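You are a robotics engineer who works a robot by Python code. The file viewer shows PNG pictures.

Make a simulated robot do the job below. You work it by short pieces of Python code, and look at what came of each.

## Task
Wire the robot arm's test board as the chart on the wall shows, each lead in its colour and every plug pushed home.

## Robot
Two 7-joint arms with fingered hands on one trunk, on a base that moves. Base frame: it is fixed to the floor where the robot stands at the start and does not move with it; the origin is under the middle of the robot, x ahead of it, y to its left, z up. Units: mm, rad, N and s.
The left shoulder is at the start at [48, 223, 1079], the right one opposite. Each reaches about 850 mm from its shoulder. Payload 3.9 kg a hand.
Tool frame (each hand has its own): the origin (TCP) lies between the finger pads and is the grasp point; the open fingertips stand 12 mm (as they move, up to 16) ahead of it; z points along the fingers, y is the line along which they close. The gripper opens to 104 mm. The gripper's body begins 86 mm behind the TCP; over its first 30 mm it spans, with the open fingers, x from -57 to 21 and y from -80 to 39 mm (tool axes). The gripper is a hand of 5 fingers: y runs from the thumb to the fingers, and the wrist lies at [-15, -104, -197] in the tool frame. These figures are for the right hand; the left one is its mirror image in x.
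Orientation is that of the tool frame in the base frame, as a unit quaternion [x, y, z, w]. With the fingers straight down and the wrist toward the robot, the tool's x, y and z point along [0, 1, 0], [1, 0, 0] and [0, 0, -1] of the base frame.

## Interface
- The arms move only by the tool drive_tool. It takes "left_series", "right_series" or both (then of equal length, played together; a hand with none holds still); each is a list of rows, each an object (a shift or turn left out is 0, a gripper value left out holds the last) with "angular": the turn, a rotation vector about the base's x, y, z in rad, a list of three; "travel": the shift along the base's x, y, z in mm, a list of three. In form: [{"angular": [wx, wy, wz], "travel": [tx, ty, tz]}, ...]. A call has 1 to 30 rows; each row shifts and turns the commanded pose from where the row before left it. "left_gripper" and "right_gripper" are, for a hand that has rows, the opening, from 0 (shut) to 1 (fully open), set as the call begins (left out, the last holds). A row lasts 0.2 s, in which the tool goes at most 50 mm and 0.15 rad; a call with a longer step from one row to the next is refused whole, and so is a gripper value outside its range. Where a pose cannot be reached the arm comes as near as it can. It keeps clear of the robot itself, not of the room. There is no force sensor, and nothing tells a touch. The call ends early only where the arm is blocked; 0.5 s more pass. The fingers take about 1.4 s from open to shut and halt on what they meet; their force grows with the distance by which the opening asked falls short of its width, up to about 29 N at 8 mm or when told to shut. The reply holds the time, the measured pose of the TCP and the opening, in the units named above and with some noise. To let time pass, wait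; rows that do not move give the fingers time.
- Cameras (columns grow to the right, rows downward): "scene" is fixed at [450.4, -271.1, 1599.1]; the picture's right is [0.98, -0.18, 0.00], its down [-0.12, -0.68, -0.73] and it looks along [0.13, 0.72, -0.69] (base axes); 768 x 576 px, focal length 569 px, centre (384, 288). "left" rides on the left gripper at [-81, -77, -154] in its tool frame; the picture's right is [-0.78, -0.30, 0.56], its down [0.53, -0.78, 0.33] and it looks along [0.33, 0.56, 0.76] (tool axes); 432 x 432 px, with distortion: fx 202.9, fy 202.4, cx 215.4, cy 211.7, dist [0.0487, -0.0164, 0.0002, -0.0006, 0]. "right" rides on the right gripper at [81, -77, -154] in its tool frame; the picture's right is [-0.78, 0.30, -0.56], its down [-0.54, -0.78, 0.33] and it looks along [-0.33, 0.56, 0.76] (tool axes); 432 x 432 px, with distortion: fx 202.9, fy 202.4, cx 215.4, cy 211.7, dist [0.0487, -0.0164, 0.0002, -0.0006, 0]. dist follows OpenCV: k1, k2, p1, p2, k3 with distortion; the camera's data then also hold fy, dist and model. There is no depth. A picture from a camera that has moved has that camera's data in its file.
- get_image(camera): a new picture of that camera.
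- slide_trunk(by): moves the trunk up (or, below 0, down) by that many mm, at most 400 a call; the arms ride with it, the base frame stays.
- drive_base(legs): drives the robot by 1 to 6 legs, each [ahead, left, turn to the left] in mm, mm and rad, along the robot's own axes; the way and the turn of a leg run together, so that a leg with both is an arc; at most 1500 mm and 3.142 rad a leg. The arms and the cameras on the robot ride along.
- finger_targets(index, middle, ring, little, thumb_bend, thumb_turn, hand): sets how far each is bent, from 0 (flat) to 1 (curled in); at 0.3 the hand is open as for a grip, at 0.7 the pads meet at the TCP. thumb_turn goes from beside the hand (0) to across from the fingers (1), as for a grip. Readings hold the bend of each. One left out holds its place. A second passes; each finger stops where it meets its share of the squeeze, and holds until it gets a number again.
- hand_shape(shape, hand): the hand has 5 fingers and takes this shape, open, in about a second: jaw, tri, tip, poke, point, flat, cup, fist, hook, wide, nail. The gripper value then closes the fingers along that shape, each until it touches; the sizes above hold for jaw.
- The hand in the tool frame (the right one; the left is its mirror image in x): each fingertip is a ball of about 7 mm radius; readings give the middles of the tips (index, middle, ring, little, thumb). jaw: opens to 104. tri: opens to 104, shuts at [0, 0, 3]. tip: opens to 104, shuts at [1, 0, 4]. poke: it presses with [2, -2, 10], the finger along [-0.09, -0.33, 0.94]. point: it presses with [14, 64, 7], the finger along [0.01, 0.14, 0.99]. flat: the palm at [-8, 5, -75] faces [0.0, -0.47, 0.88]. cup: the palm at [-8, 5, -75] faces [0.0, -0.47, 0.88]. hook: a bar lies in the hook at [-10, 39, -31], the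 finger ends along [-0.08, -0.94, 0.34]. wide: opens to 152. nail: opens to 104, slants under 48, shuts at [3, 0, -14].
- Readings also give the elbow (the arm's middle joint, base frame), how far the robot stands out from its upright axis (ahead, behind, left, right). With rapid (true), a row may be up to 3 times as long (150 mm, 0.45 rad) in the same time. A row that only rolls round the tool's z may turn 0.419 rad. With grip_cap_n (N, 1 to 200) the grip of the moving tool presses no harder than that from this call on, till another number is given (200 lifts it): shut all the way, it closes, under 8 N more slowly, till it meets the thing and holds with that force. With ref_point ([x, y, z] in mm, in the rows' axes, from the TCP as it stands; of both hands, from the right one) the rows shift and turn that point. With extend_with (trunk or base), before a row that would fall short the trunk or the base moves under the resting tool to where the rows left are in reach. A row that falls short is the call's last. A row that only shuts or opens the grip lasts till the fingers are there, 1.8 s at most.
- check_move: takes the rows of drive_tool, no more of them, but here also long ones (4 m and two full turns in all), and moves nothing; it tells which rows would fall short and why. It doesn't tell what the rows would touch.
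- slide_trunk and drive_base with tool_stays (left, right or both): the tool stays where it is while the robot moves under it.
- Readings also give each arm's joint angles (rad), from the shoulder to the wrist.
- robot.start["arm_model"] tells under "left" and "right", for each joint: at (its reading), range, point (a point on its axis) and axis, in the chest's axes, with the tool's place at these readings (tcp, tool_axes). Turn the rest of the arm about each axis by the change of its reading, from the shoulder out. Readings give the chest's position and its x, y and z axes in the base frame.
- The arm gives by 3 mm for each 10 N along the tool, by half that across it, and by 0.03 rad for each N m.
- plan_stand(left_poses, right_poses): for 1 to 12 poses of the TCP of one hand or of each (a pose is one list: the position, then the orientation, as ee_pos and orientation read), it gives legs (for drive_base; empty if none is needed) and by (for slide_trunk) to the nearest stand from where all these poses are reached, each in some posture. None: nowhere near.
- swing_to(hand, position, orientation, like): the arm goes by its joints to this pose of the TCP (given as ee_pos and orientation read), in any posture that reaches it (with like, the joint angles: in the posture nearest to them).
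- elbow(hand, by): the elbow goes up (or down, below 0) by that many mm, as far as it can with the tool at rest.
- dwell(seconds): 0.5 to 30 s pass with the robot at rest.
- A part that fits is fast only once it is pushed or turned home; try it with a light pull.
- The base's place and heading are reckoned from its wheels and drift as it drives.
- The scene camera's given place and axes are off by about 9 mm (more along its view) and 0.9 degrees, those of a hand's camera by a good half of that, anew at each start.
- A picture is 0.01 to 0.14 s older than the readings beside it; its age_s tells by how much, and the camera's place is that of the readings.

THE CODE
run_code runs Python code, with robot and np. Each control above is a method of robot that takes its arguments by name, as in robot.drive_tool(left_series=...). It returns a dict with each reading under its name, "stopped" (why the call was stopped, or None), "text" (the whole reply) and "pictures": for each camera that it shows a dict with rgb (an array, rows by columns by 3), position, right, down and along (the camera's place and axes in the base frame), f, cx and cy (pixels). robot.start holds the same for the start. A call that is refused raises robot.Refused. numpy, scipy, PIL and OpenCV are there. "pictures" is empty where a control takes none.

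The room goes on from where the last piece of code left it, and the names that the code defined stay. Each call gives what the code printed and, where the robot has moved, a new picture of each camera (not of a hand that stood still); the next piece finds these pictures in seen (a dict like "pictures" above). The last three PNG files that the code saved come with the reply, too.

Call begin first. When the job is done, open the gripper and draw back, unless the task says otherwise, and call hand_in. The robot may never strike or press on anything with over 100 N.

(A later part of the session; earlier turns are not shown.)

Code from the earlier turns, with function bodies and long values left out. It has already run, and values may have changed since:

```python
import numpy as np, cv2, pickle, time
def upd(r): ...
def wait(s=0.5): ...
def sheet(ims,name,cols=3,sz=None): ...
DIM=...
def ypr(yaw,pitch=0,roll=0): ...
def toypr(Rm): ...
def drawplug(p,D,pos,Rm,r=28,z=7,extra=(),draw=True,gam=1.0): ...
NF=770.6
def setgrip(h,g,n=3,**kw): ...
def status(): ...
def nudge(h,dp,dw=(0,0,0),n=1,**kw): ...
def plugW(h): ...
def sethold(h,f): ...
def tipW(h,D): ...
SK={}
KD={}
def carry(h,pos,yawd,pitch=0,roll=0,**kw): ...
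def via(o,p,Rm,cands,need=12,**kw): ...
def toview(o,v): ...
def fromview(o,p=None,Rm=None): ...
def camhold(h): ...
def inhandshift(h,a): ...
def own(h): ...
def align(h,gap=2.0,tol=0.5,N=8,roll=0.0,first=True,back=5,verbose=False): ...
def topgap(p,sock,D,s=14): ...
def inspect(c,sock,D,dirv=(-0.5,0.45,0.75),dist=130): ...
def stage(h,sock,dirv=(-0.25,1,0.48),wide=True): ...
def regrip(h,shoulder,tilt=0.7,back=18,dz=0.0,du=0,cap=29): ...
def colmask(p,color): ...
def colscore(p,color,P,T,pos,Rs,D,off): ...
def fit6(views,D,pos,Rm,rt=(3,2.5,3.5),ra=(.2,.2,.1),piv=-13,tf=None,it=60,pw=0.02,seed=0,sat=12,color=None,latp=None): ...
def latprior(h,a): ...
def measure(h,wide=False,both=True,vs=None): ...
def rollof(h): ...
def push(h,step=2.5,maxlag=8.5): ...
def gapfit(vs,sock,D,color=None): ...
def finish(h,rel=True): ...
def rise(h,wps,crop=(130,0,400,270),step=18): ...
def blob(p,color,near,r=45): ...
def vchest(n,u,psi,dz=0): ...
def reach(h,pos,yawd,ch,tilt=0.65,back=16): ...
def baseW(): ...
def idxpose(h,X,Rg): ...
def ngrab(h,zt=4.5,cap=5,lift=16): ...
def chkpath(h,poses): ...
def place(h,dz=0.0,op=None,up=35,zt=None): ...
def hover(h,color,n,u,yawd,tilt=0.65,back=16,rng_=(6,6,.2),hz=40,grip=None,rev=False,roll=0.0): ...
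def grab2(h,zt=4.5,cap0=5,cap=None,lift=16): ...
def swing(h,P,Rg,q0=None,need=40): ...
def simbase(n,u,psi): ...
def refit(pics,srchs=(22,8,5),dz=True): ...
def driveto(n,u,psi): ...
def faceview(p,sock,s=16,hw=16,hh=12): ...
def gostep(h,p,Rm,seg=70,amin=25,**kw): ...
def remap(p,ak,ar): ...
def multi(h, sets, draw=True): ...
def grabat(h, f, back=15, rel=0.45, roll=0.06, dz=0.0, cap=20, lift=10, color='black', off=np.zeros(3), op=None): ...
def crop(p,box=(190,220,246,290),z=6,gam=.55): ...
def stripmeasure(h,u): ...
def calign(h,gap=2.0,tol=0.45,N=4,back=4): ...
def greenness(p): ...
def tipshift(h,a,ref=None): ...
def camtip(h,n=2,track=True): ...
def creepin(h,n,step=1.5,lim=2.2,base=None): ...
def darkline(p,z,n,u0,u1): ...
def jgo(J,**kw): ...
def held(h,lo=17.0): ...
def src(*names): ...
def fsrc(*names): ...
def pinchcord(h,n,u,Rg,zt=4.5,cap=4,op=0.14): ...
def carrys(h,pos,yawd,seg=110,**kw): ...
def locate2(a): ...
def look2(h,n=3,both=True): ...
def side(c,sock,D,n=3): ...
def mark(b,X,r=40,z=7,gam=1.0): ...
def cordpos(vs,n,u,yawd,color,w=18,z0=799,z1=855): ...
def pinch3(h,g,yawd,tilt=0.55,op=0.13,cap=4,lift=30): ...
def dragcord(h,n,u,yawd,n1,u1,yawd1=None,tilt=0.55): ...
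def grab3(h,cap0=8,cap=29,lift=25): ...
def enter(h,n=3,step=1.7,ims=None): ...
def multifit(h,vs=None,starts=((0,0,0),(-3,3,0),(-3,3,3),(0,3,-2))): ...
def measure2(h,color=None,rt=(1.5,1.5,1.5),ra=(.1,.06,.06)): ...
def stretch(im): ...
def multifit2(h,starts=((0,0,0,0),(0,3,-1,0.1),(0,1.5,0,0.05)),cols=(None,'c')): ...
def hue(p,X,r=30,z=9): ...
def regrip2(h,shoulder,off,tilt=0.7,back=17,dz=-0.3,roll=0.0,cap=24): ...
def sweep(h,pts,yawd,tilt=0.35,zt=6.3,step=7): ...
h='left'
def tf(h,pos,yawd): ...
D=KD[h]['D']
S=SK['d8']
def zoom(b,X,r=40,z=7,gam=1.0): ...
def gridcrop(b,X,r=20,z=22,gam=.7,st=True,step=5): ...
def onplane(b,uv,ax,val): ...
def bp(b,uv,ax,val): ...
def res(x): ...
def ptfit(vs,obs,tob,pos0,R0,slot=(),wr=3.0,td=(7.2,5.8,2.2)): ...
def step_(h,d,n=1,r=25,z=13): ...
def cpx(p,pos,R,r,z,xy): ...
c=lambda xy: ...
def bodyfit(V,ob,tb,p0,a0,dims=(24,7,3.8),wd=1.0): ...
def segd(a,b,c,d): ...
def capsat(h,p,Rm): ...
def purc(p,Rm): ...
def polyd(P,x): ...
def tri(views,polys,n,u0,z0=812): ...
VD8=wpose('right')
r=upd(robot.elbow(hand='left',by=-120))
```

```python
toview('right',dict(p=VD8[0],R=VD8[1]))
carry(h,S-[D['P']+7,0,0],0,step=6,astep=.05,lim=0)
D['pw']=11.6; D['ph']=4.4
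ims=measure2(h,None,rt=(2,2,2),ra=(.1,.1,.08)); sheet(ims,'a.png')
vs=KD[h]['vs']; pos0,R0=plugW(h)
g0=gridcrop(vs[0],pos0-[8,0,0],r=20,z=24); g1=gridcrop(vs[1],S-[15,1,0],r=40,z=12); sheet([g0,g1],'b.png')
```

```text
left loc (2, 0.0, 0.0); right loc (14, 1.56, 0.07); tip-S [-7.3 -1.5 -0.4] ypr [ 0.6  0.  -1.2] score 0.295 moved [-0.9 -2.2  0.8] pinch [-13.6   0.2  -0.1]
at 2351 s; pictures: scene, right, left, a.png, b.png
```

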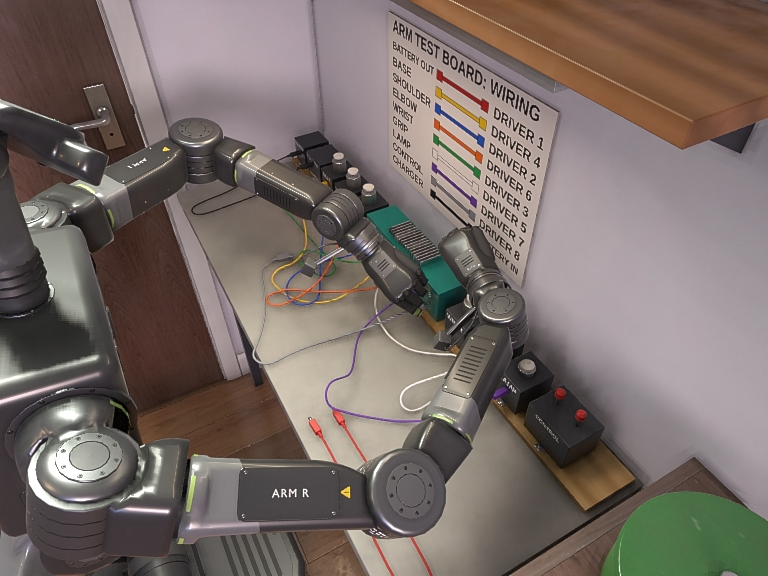

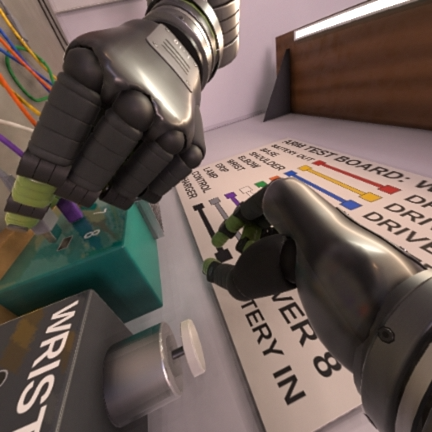

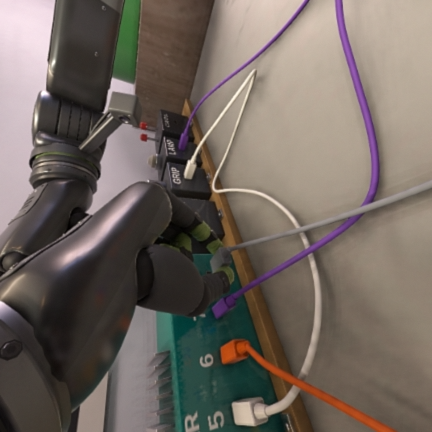

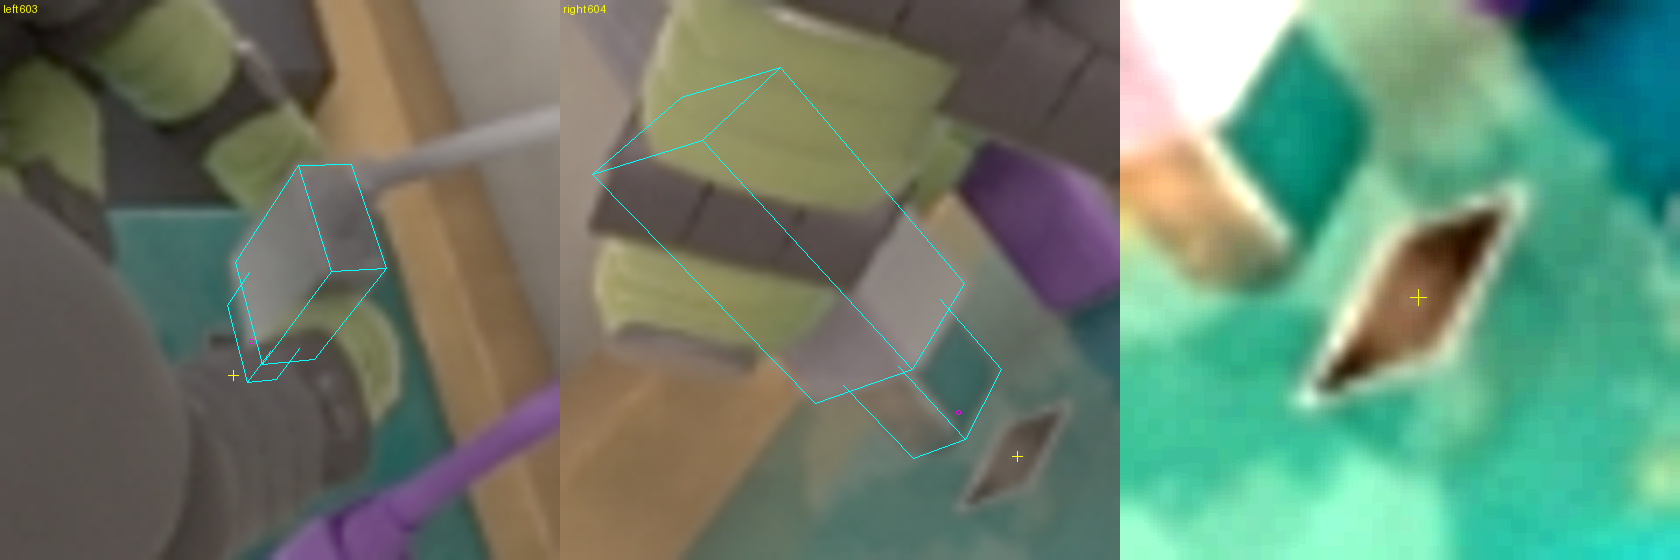

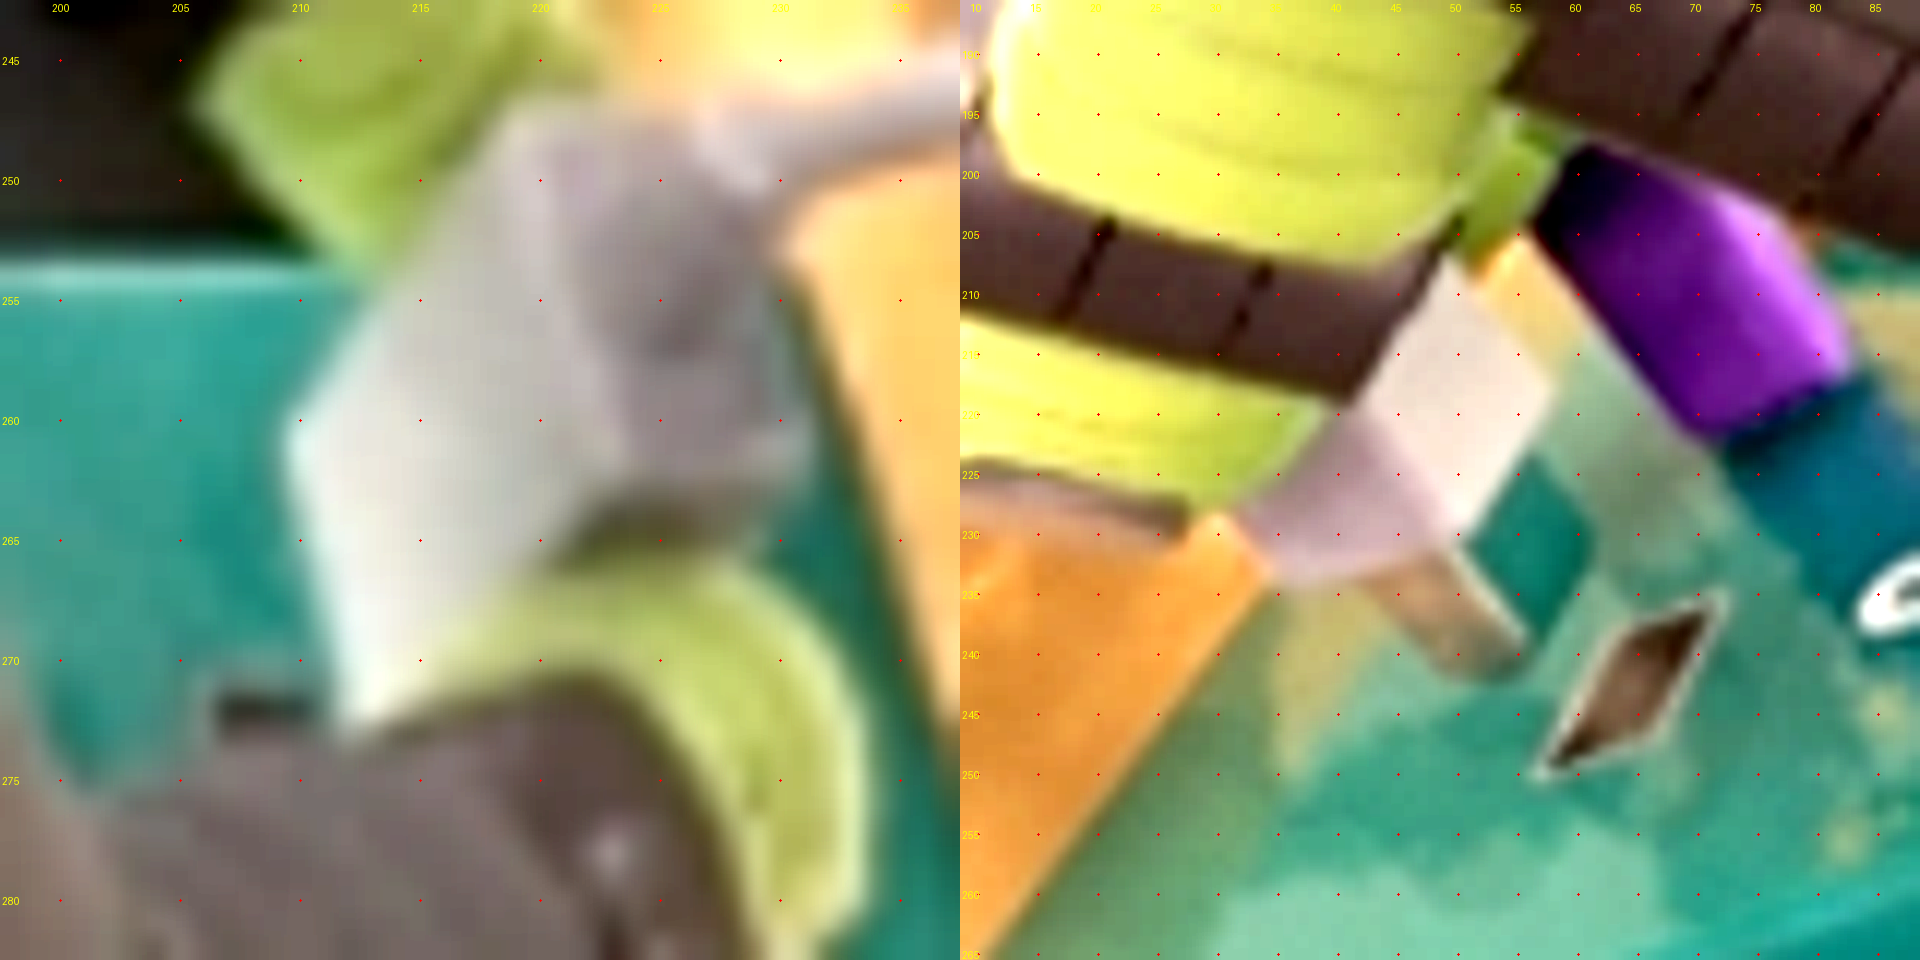

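```python
W2,H2=7.4,3.8
obs3=[(0,(219,246.3),(-24,-W2,H2),1),(0,(223.5,262),(-24,W2,H2),1),(0,(231.5,261.5),(-24,W2,-H2),1),(0,(209.3,260.3),(0,-W2,H2),1),
(1,(35.5,234.3),(0,-W2,-H2),1),(1,(50,230.8),(0,-W2,H2),1),(1,(58.3,218),(0,W2,H2),1)]
tob3=[((56,239),(1,-1,1)),((61.7,230),(1,1,1)),((48.8,241.5),(1,-1,-1))]
slot3=[(1,(57.2,249.7),(-1,-1)),(1,(66,246.5),(-1,1)),(1,(71.6,235.7),(1,1)),(1,(63.5,238.4),(1,-1)),(0,(206.3,271.2),(-1,1))]
f=ptfit(vs,obs3,tob3,pos0,R0,slot3)
```

```text
tip-S [-7.1 -2.9  0.4] [-1.5  0.7 -0.8] cam [-0.3 -0.1 -0.1 -0.4 -0.1  0.2] res [ 0.1  0.4 -0.1 -0.1 -0.4  0.1  0.3 -0.5  0.8  0.9 -0.1 -0.4 -0.3  0.7 -0.2 -0.3  0.  -0.9 -0.5 -0.1  0.4 -0.2  0.2  0.  -0.3  0.1 -0.2  0.2  0.   0.1 -0.2
 -0.1 -0.1 -0.2 -0.1  0.1  0.  -0.  -0.1]
at 2351 s; pictures: none, as the robot has not moved
```

```python
f['pos']=f['pos']+[0,0.2,-0.1]; f['R']=ypr(np.radians(-0.7),np.radians(0.4),np.radians(-1)); sethold(h,f); print(tipW(h,D))
align(h,gap=3.0,roll=0.0,tol=0.45,N=4)
wait(0.5); print(tipW(h,D)[0]-S); vs=look2(h,n=6); pos0,R0=plugW(h)
g0=gridcrop(vs[0],pos0-[8,0,0],r=20,z=24); g1=gridcrop(vs[1],S-[6,1,0],r=25,z=20); sheet([g0,g1],'b.png')
```

```text
(array([763.472, 207.083, 846.743]), array([-0.7,  0.4, -1. ]))
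align [[-2.2, -0.1, 0.9], [1.9, 0.0, -1.1], [-0.3, -1.0, -0.5], [-0.6, -0.9, -0.0], [0.3, 0.1, -0.7]] [-0.3 -0.2 -0.2]
[-2.603  0.068 -0.705]
left loc (2, 0.0, 0.0); right loc (13, 1.72, 0.08);
at 2361 s; pictures: scene, left, b.png
```

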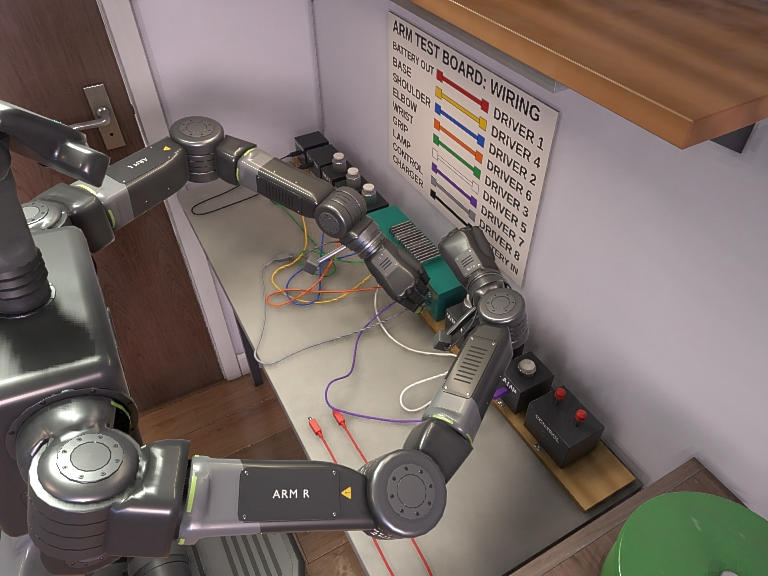

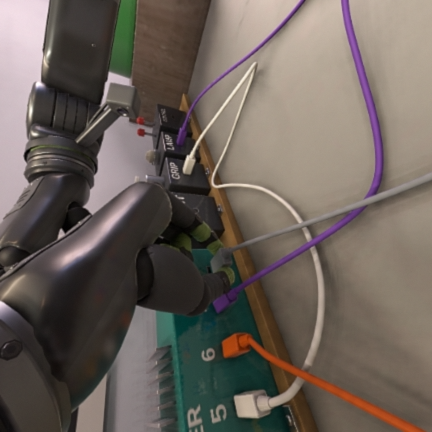

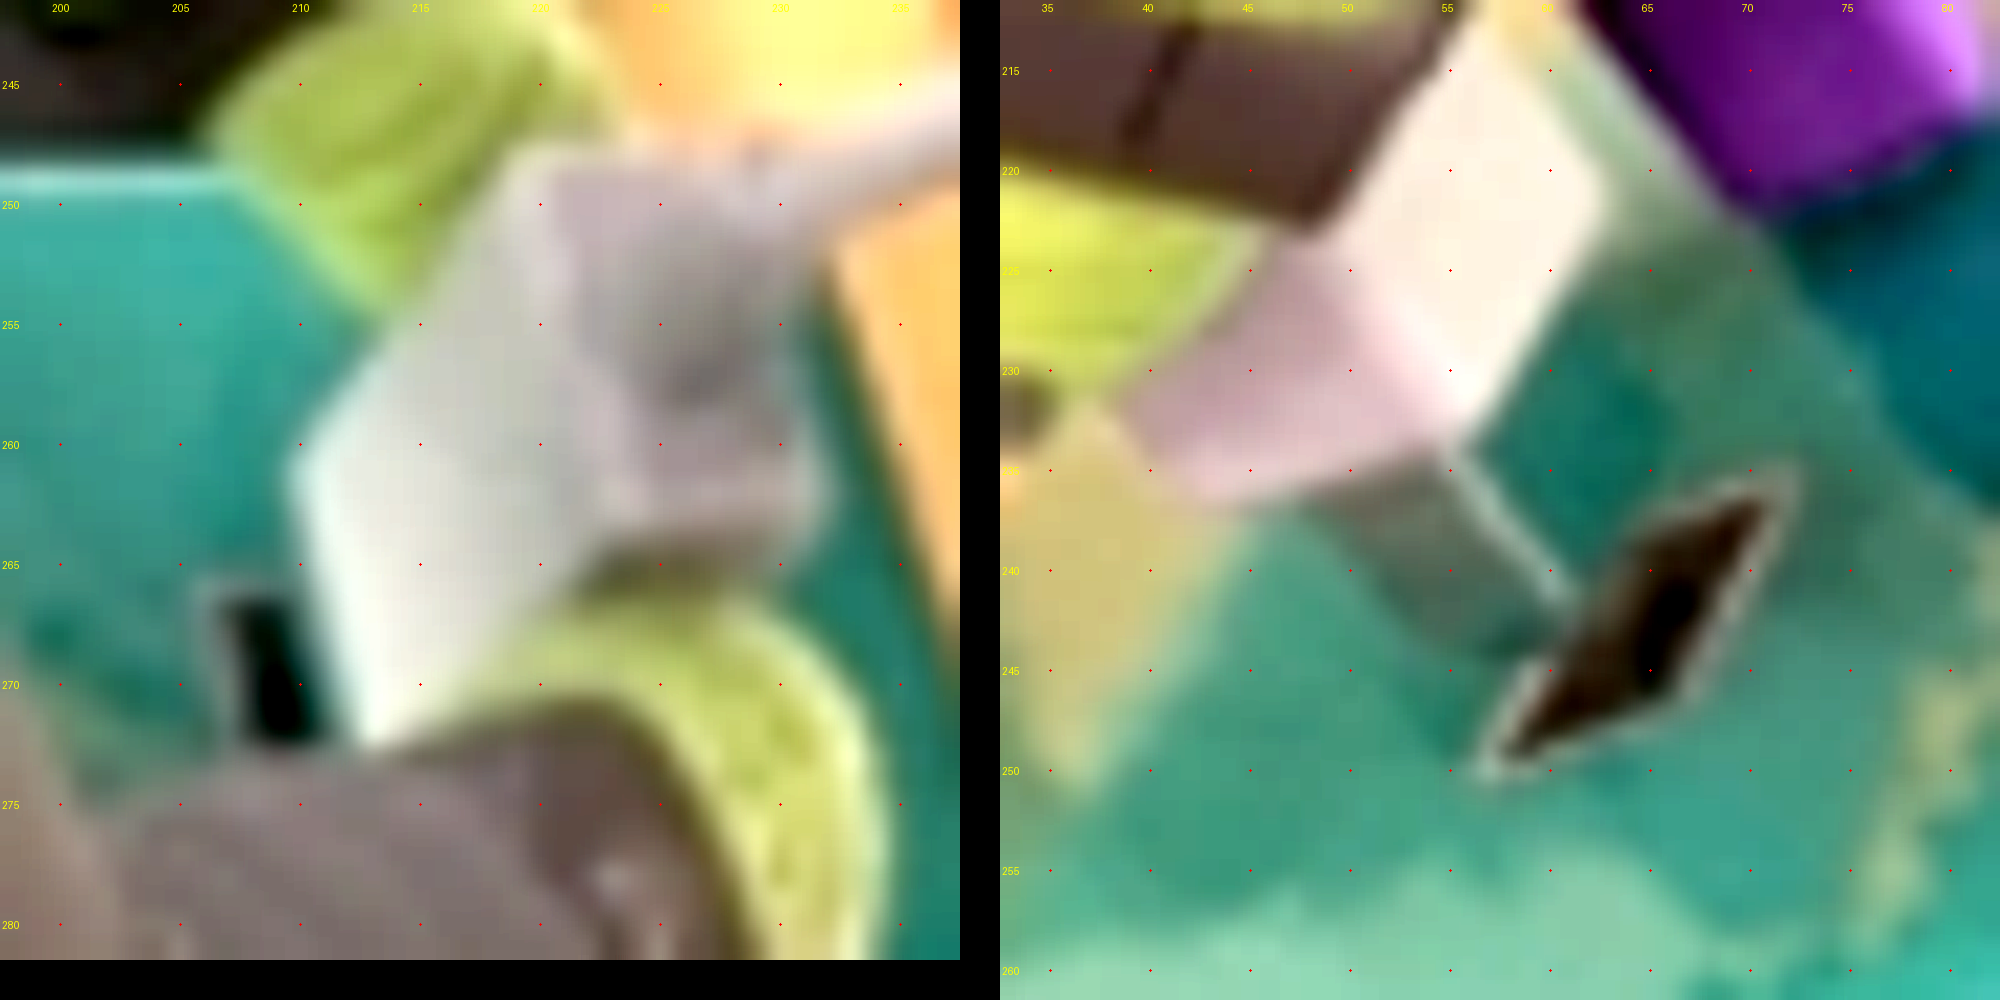

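```python
obs3=[(0,(219,247.5),(-24,-W2,H2),1),(0,(223.5,263.3),(-24,W2,H2),1),(0,(232,263),(-24,W2,-H2),1),(0,(209.5,260.6),(0,-W2,H2),1),
(1,(42,237.3),(0,-W2,-H2),1),(1,(55.7,234),(0,-W2,H2),1),(1,(63.2,221.3),(0,W2,H2),1)]
tob3=[((61,241.7),(1,-1,1)),((66.3,232.5),(1,1,1)),((54.3,244),(1,-1,-1))]
slot3=slot3[:4]+[(0,(206.5,266),(-1,1))]
f=ptfit(vs,obs3,tob3,pos0,R0,slot3)
e=f['pos']+f['R']@[9,0,0]-S; sethold(h,f)
ims=[step_(h,[1.7,-e[1]*.7,-e[2]*.7]),step_(h,[1.5,0,0]),step_(h,[1.5,0,0])]; sheet(ims,'a.png')
```

```text
tip-S [-2.3  0.8 -0.6] [-1.8 -0.3 -0.4] cam [-0.3 -0.3  0.  -0.4 -0.   0.2] res [ 0.3  0.3  0.1 -0.1 -0.6 -0.3  0.4 -0.1  0.6  0.6 -0.  -0.5  0.   0.7 -0.1 -0.3  0.1 -0.5 -0.6 -0.1  0.3 -0.2  0.2  0.  -0.4  0.1 -0.3  0.2 -0.1  0.3 -0.2
 -0.2  0.  -0.3 -0.   0.2 -0.   0.  -0.1]
[-0.6 -0.   0.2] [-1.1, 9.8, 4.2] [-0.5, -15.0, 3.1]
[-0.   1.1  1.4] [-1.1, 9.8, 4.2] [-0.5, -15.0, 3.1]
[2.1 0.2 0.6] [-1.1, 9.8, 4.2] [0.5, -15.4, 3.1]
at 2364 s; pictures: scene, left, a.png
```

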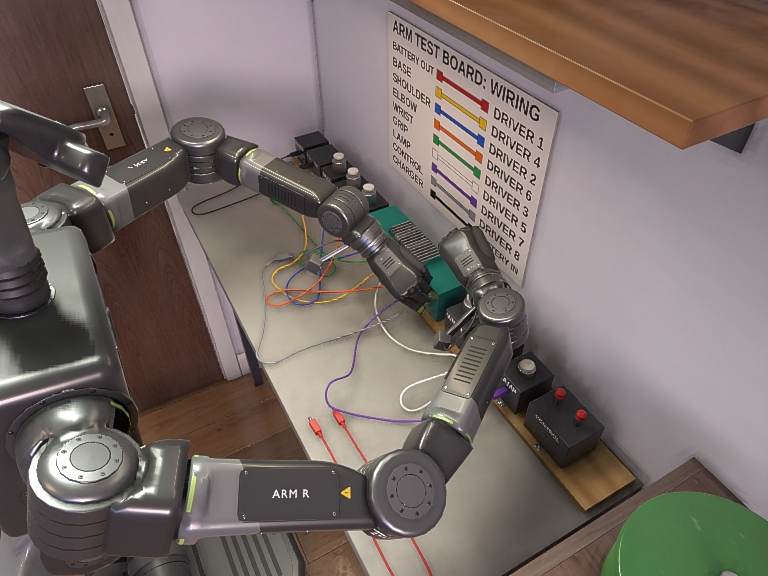

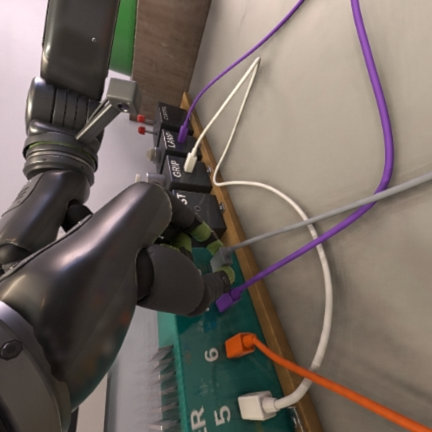

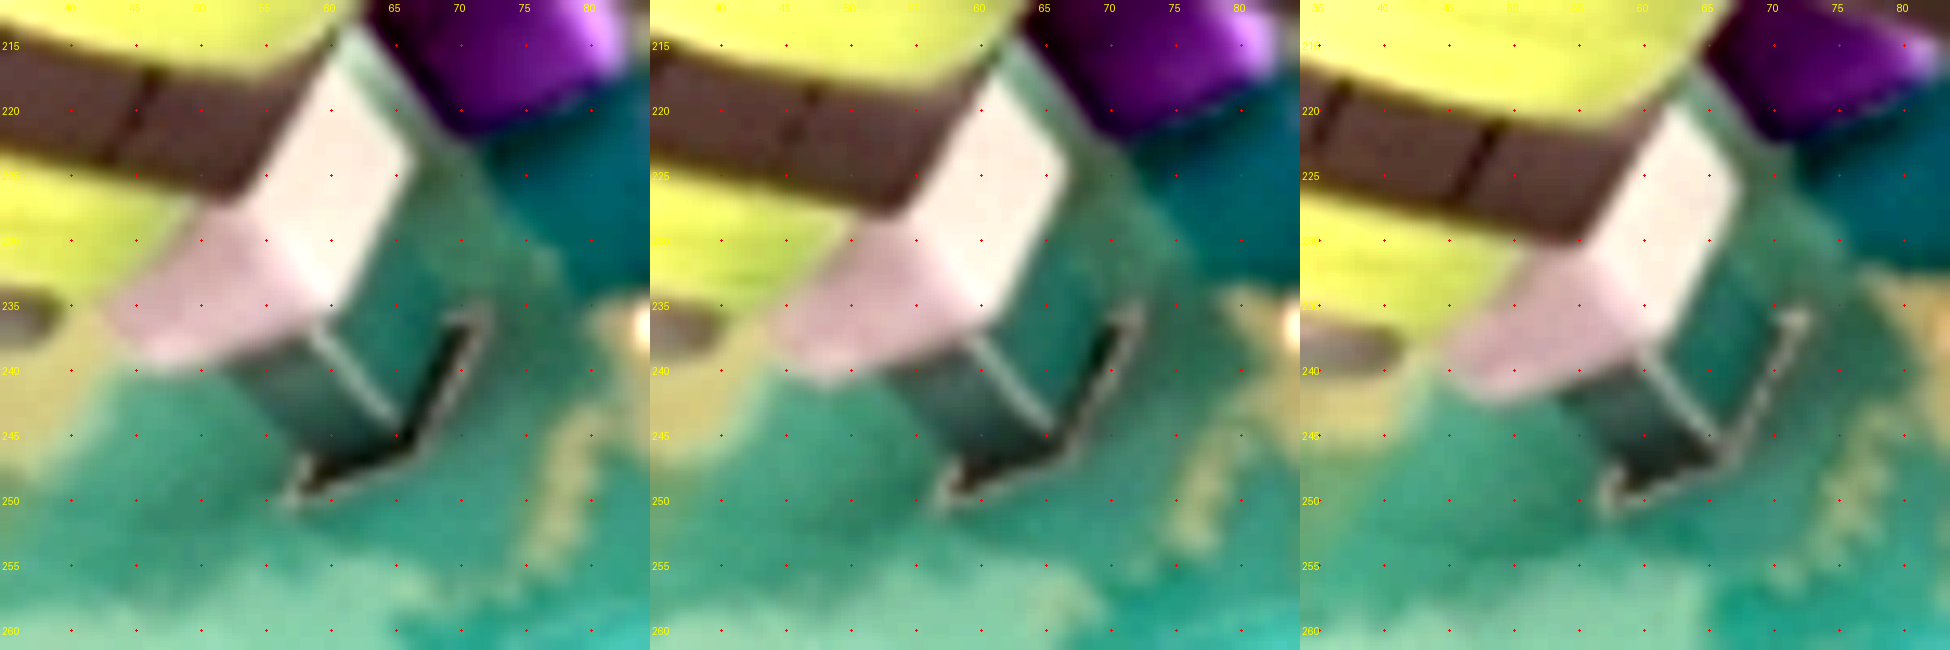

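```python
setgrip(h,0.0,2,grip_cap_n=20)
ims=[step_(h,[1.6,0,-0.5]),step_(h,[1.6,0,0]),step_(h,[1.6,0,0])]; sheet(ims,'a.png')
```

```text
[ 3.2 -0.2  1.2] [-2.1, 8.8, 4.4] [0.1, -14.5, 2.5]
[2.9 1.7 0.8] [-2.1, 8.8, 4.4] [0.1, -14.5, 2.5]
[5.1 1.9 0.5] [-2.1, 8.8, 4.4] [-0.8, -14.4, 2.5]
at 2367 s; pictures: scene, a.png
```

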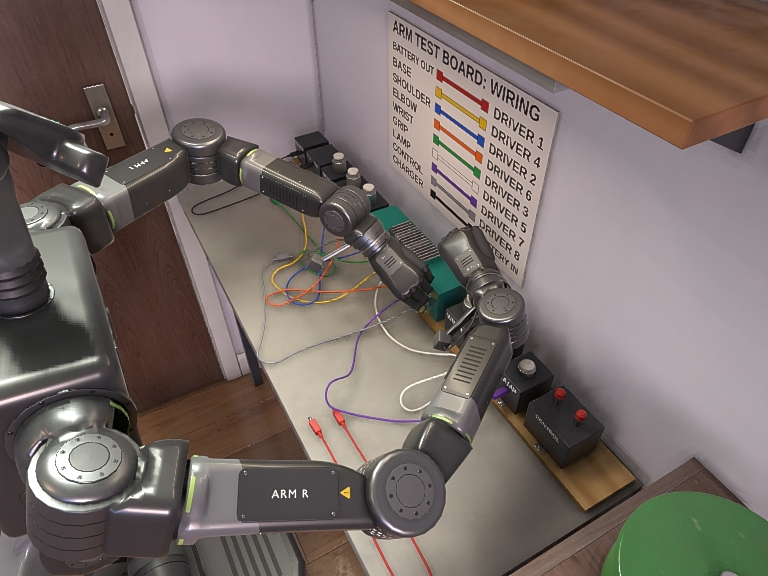

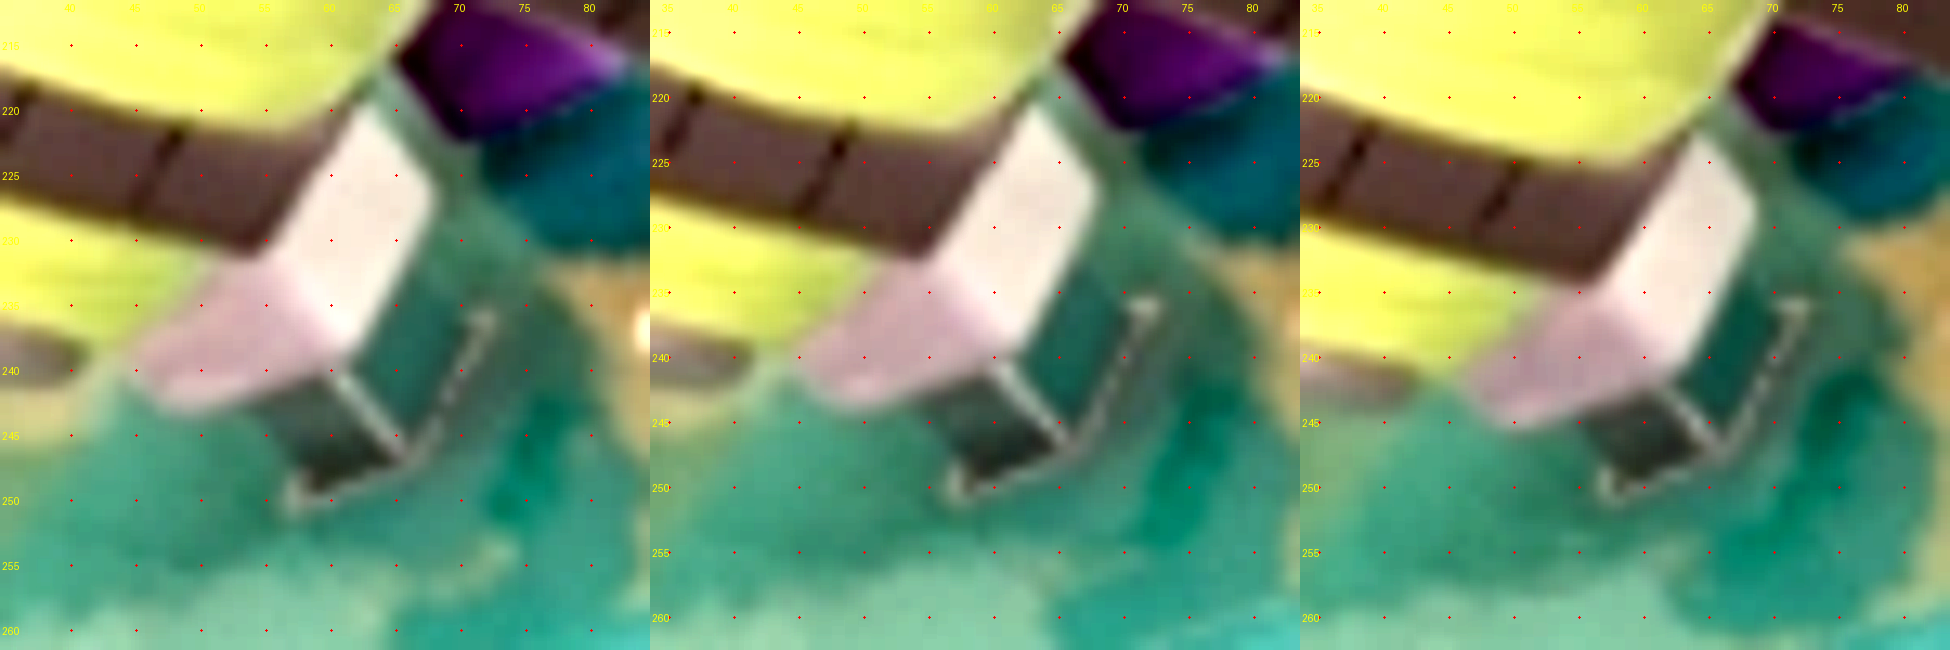

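```python
setgrip(h,0.0,2,grip_cap_n=27)
ims=[step_(h,[2,0,0]),step_(h,[2,0,0]),step_(h,[2,0,0])]; sheet(ims,'a.png')
```

```text
[ 6.8  0.3 -0.2] [-0.9, 10.6, 4.0] [-1.5, -14.3, 1.3]
[ 5.8  0.7 -1.1] [-0.9, 10.6, 4.0] [-1.5, -14.3, 1.3]
[ 8.3  0.6 -0.5] [-0.9, 10.6, 4.0] [-1.1, -14.5, 2.2]
at 2371 s; pictures: scene, left, a.png
```

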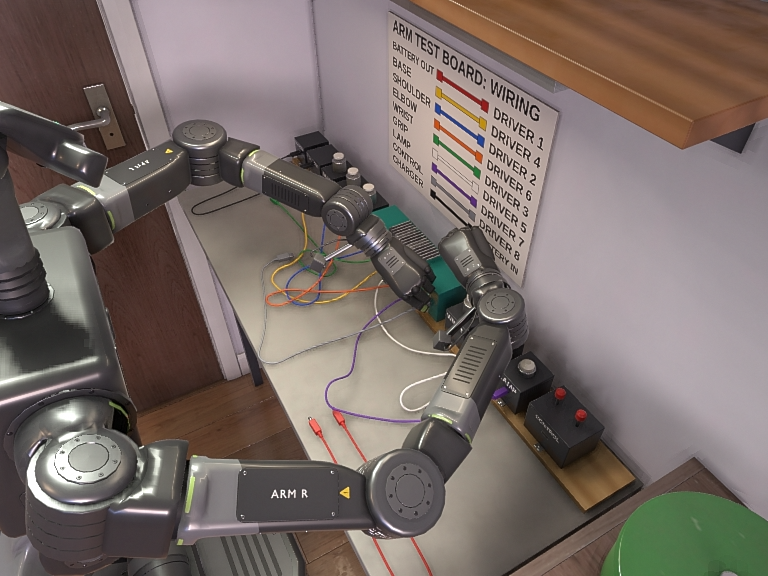

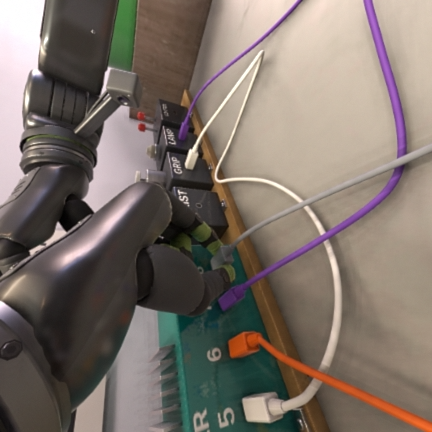

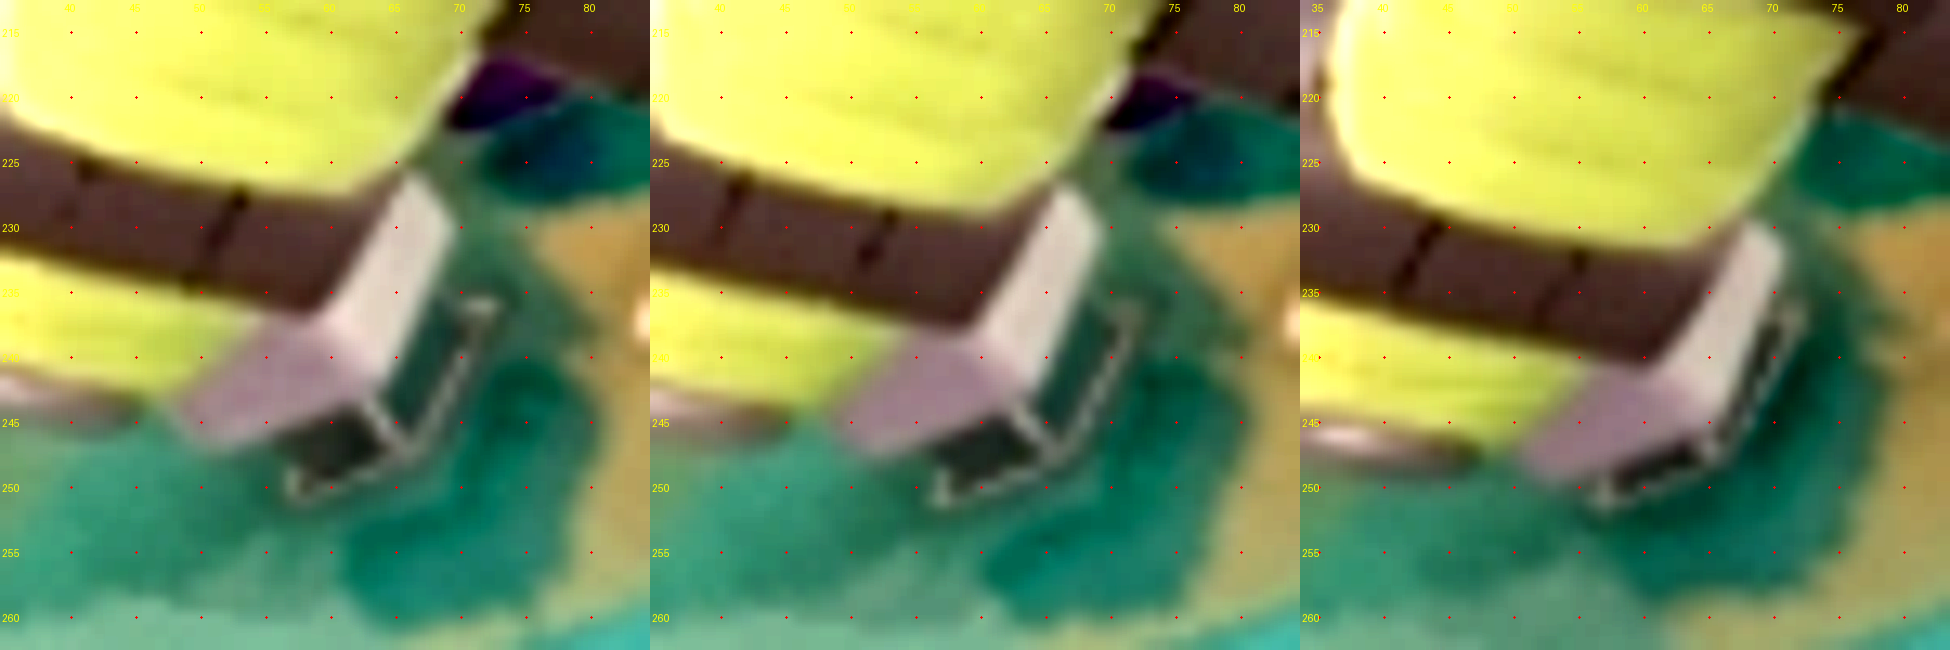

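```python
ims=[step_(h,[2,0,0]),step_(h,[2,0,0]),step_(h,[1.5,0,0])]; sheet(ims,'a.png')
```

```text
[11.1 -1.1  1.8] [-0.9, 10.6, 4.0] [-1.1, -14.5, 2.2]
[11.7  1.  -0.8] [-2.0, 10.2, 3.9] [-1.1, -14.5, 2.2]
[12.   0.9 -1. ] [-2.0, 10.2, 3.9] [-1.1, -14.5, 2.2]
at 2374 s; pictures: scene, left, a.png
```

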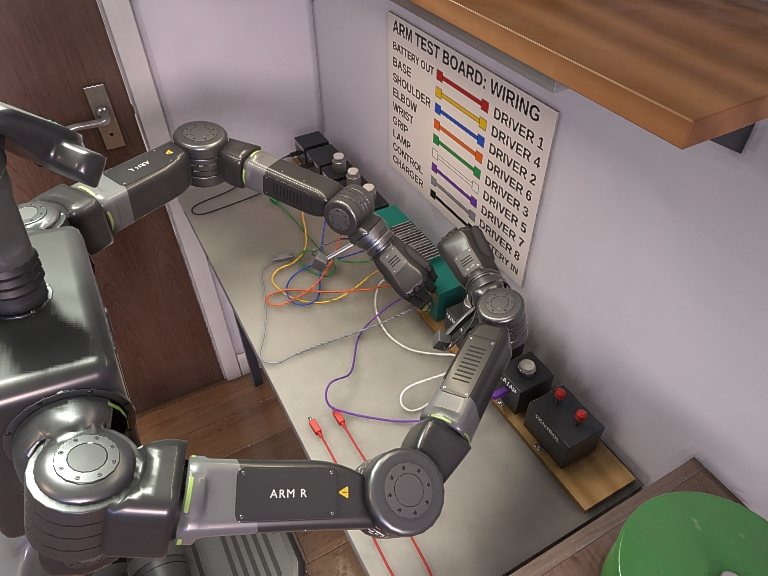

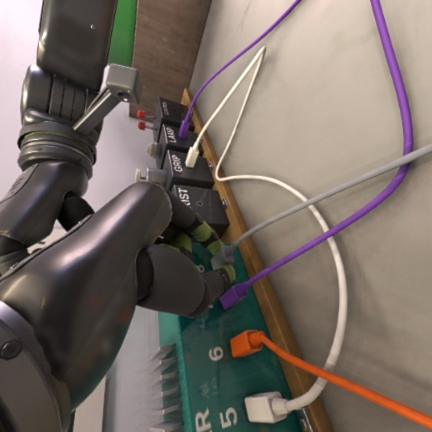

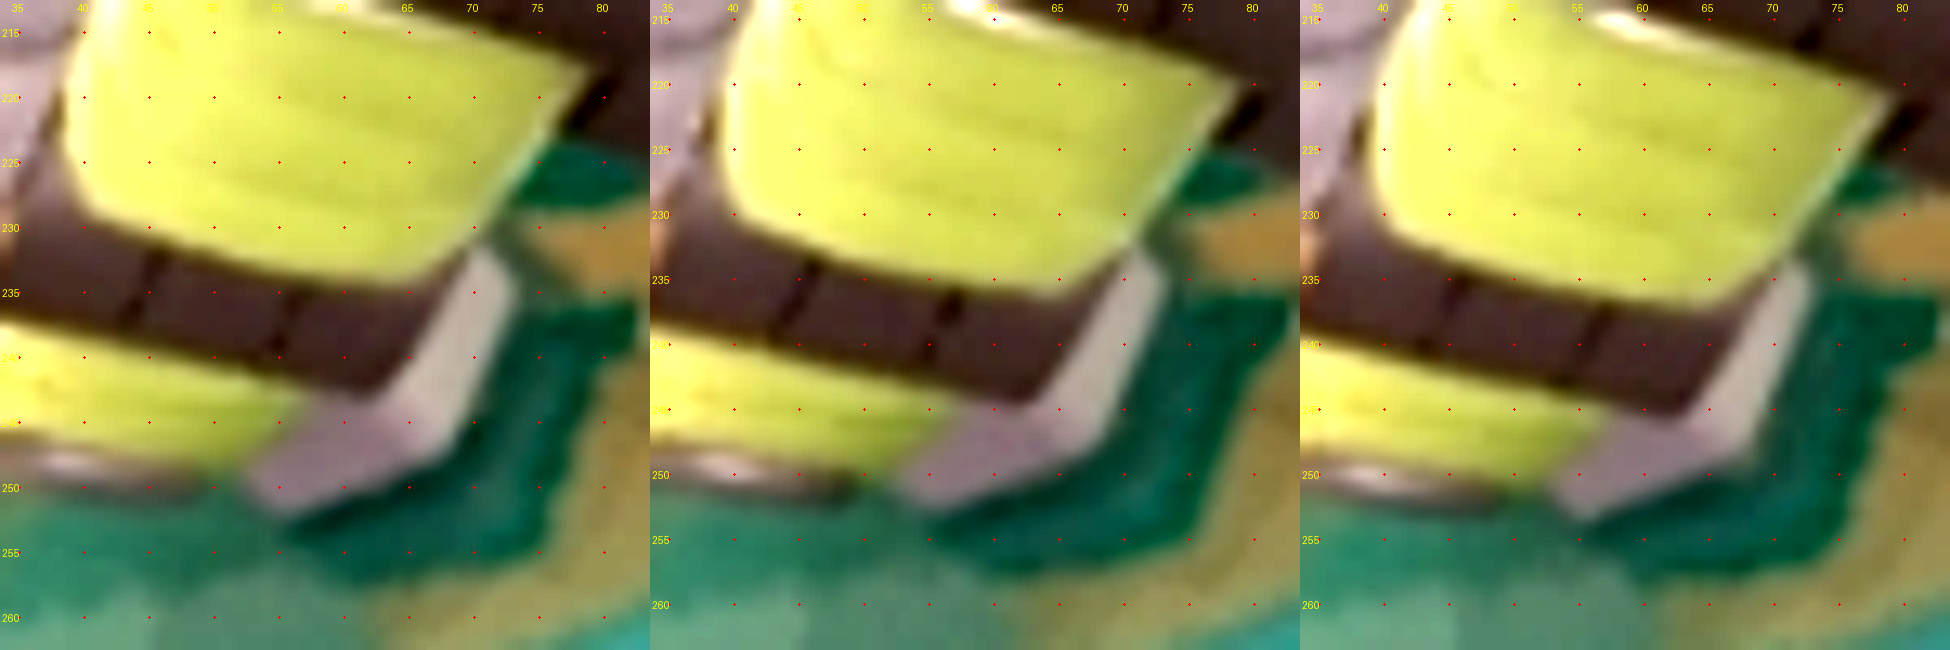

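```python
nudge(h,[-4.0,0,0],n=2); setgrip(h,(D['W']+5)/104,6); nudge(h,[-6,-1,14],n=2); nudge(h,[-14,0,20],n=2); nudge(h,[-40,0,30],n=3); wait(0.5)
vs=look2(h,n=4)
gapfit([vs[1]],'d8',D,None); gapfit([vs[1]],'d7',DIM['barrel'],'purple')
sheet([drawplug(vs[1],D,SK['d8'],ypr(0),r=40,z=10,gam=.7),drawplug(vs[1],DIM['barrel'],SK['d7'],ypr(0,0,np.radians(-21)),r=40,z=10,gam=.7)],'a.png')
sheet([gridcrop(vs[1],SK['d8']+[0,14,0],r=32,z=16)],'b.png')
```

```text
left loc (5, 2.39, 0.1); right loc (14, 1.36, 0.08); d8 gap 0.8 [-1.1  2.3  1. ] 0.402
d7 gap 1.5 [ -1.4  -1.6 -22.5] 0.647
at 2380 s; pictures: scene, left, a.png, b.png
```

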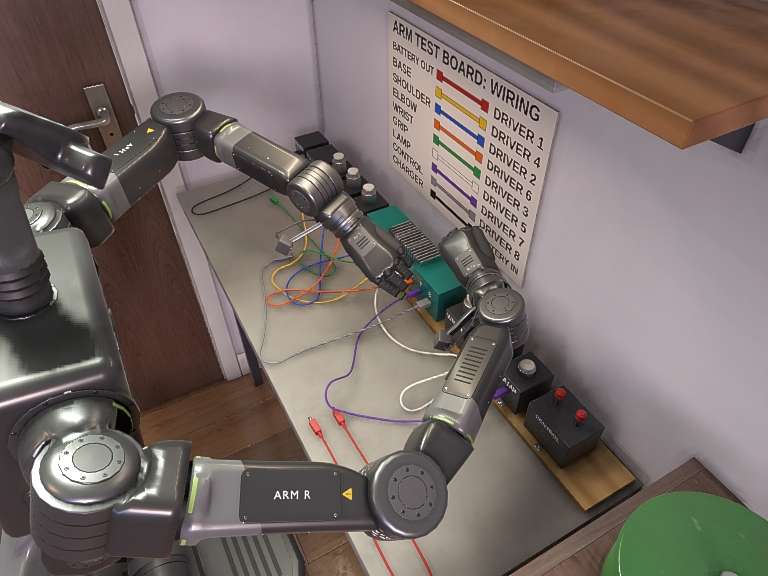

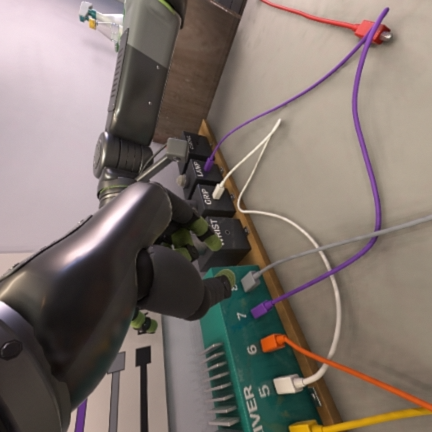

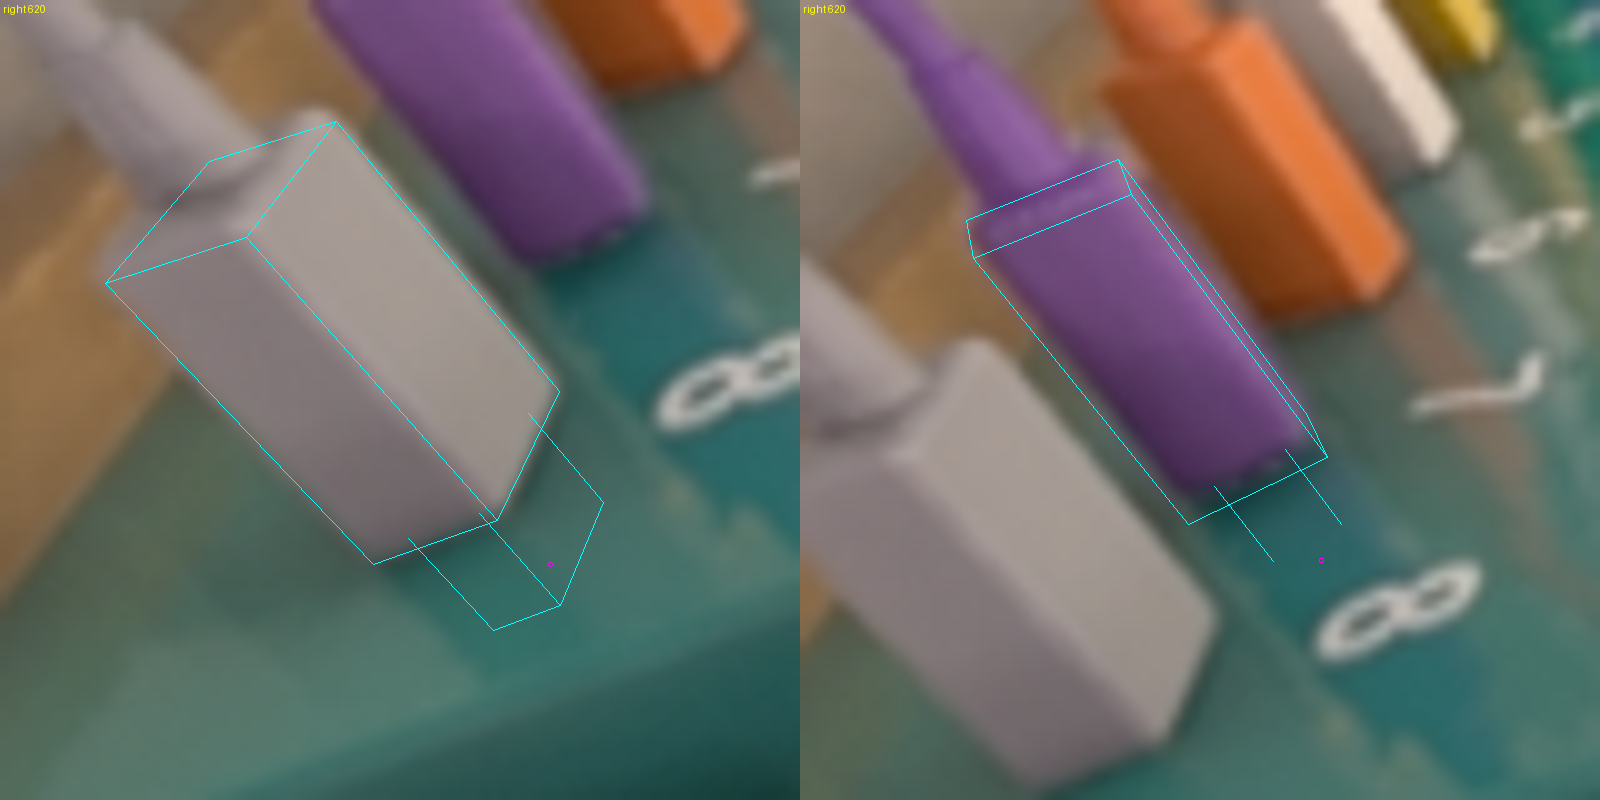

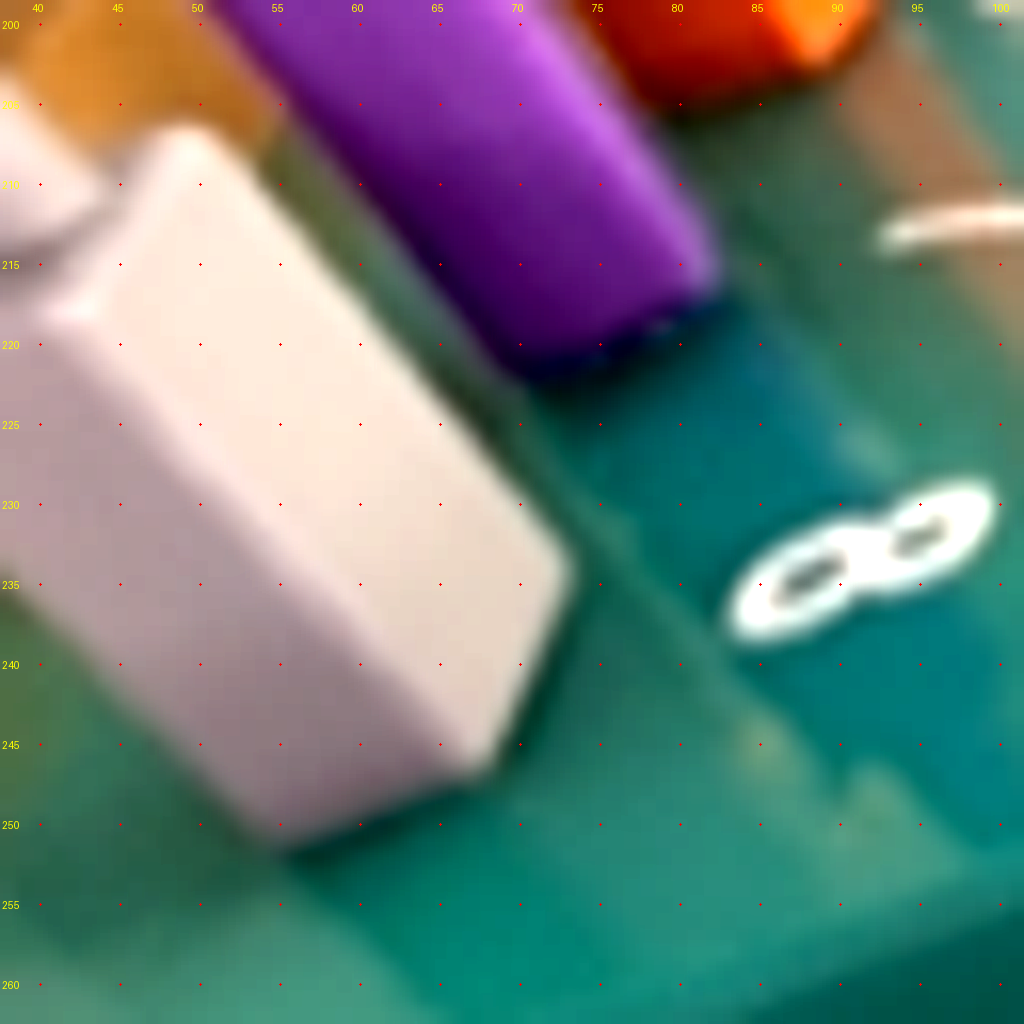

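```python
B=DIM['barrel']
def gapfit2(vs,sock,D,color=None,rolls=(-.6,-.2,.2,.6)):
    best=None
    for rl in rolls:
        f=fit6(vs,D,SK[sock],ypr(0,0,rl),rt=(4,.3,.3),ra=(.3,.08,.08),piv=0,pw=0.003,color=color)
        if best is None or f['score']>best['score']: best=f
    f=best; print(sock,'gap %.1f'%(NF-f['pos'][0]),np.degrees(toypr(f['R'])).round(1),f['score']); return f
ims=[]
for sk,col in (('d7','purple'),('d6','orange'),('d5','white')):
    f=gapfit2(vs,sk,B,col); ims.append([drawplug(p,B,f['pos'],f['R'],r=26,z=10,gam=.7) for p in vs])
sheet([i[1] for i in ims],'a.png'); sheet([i[0] for i in ims],'b.png')
```

```text
d7 gap 1.7 [ -1.5  -2.9 -19.1] 0.636
d6 gap 0.4 [ 0.1 -1.3 10. ] 0.71
d5 gap 0.4 [-1.2  1.5  2.7] 0.507
at 2380 s; pictures: a.png, b.png
```

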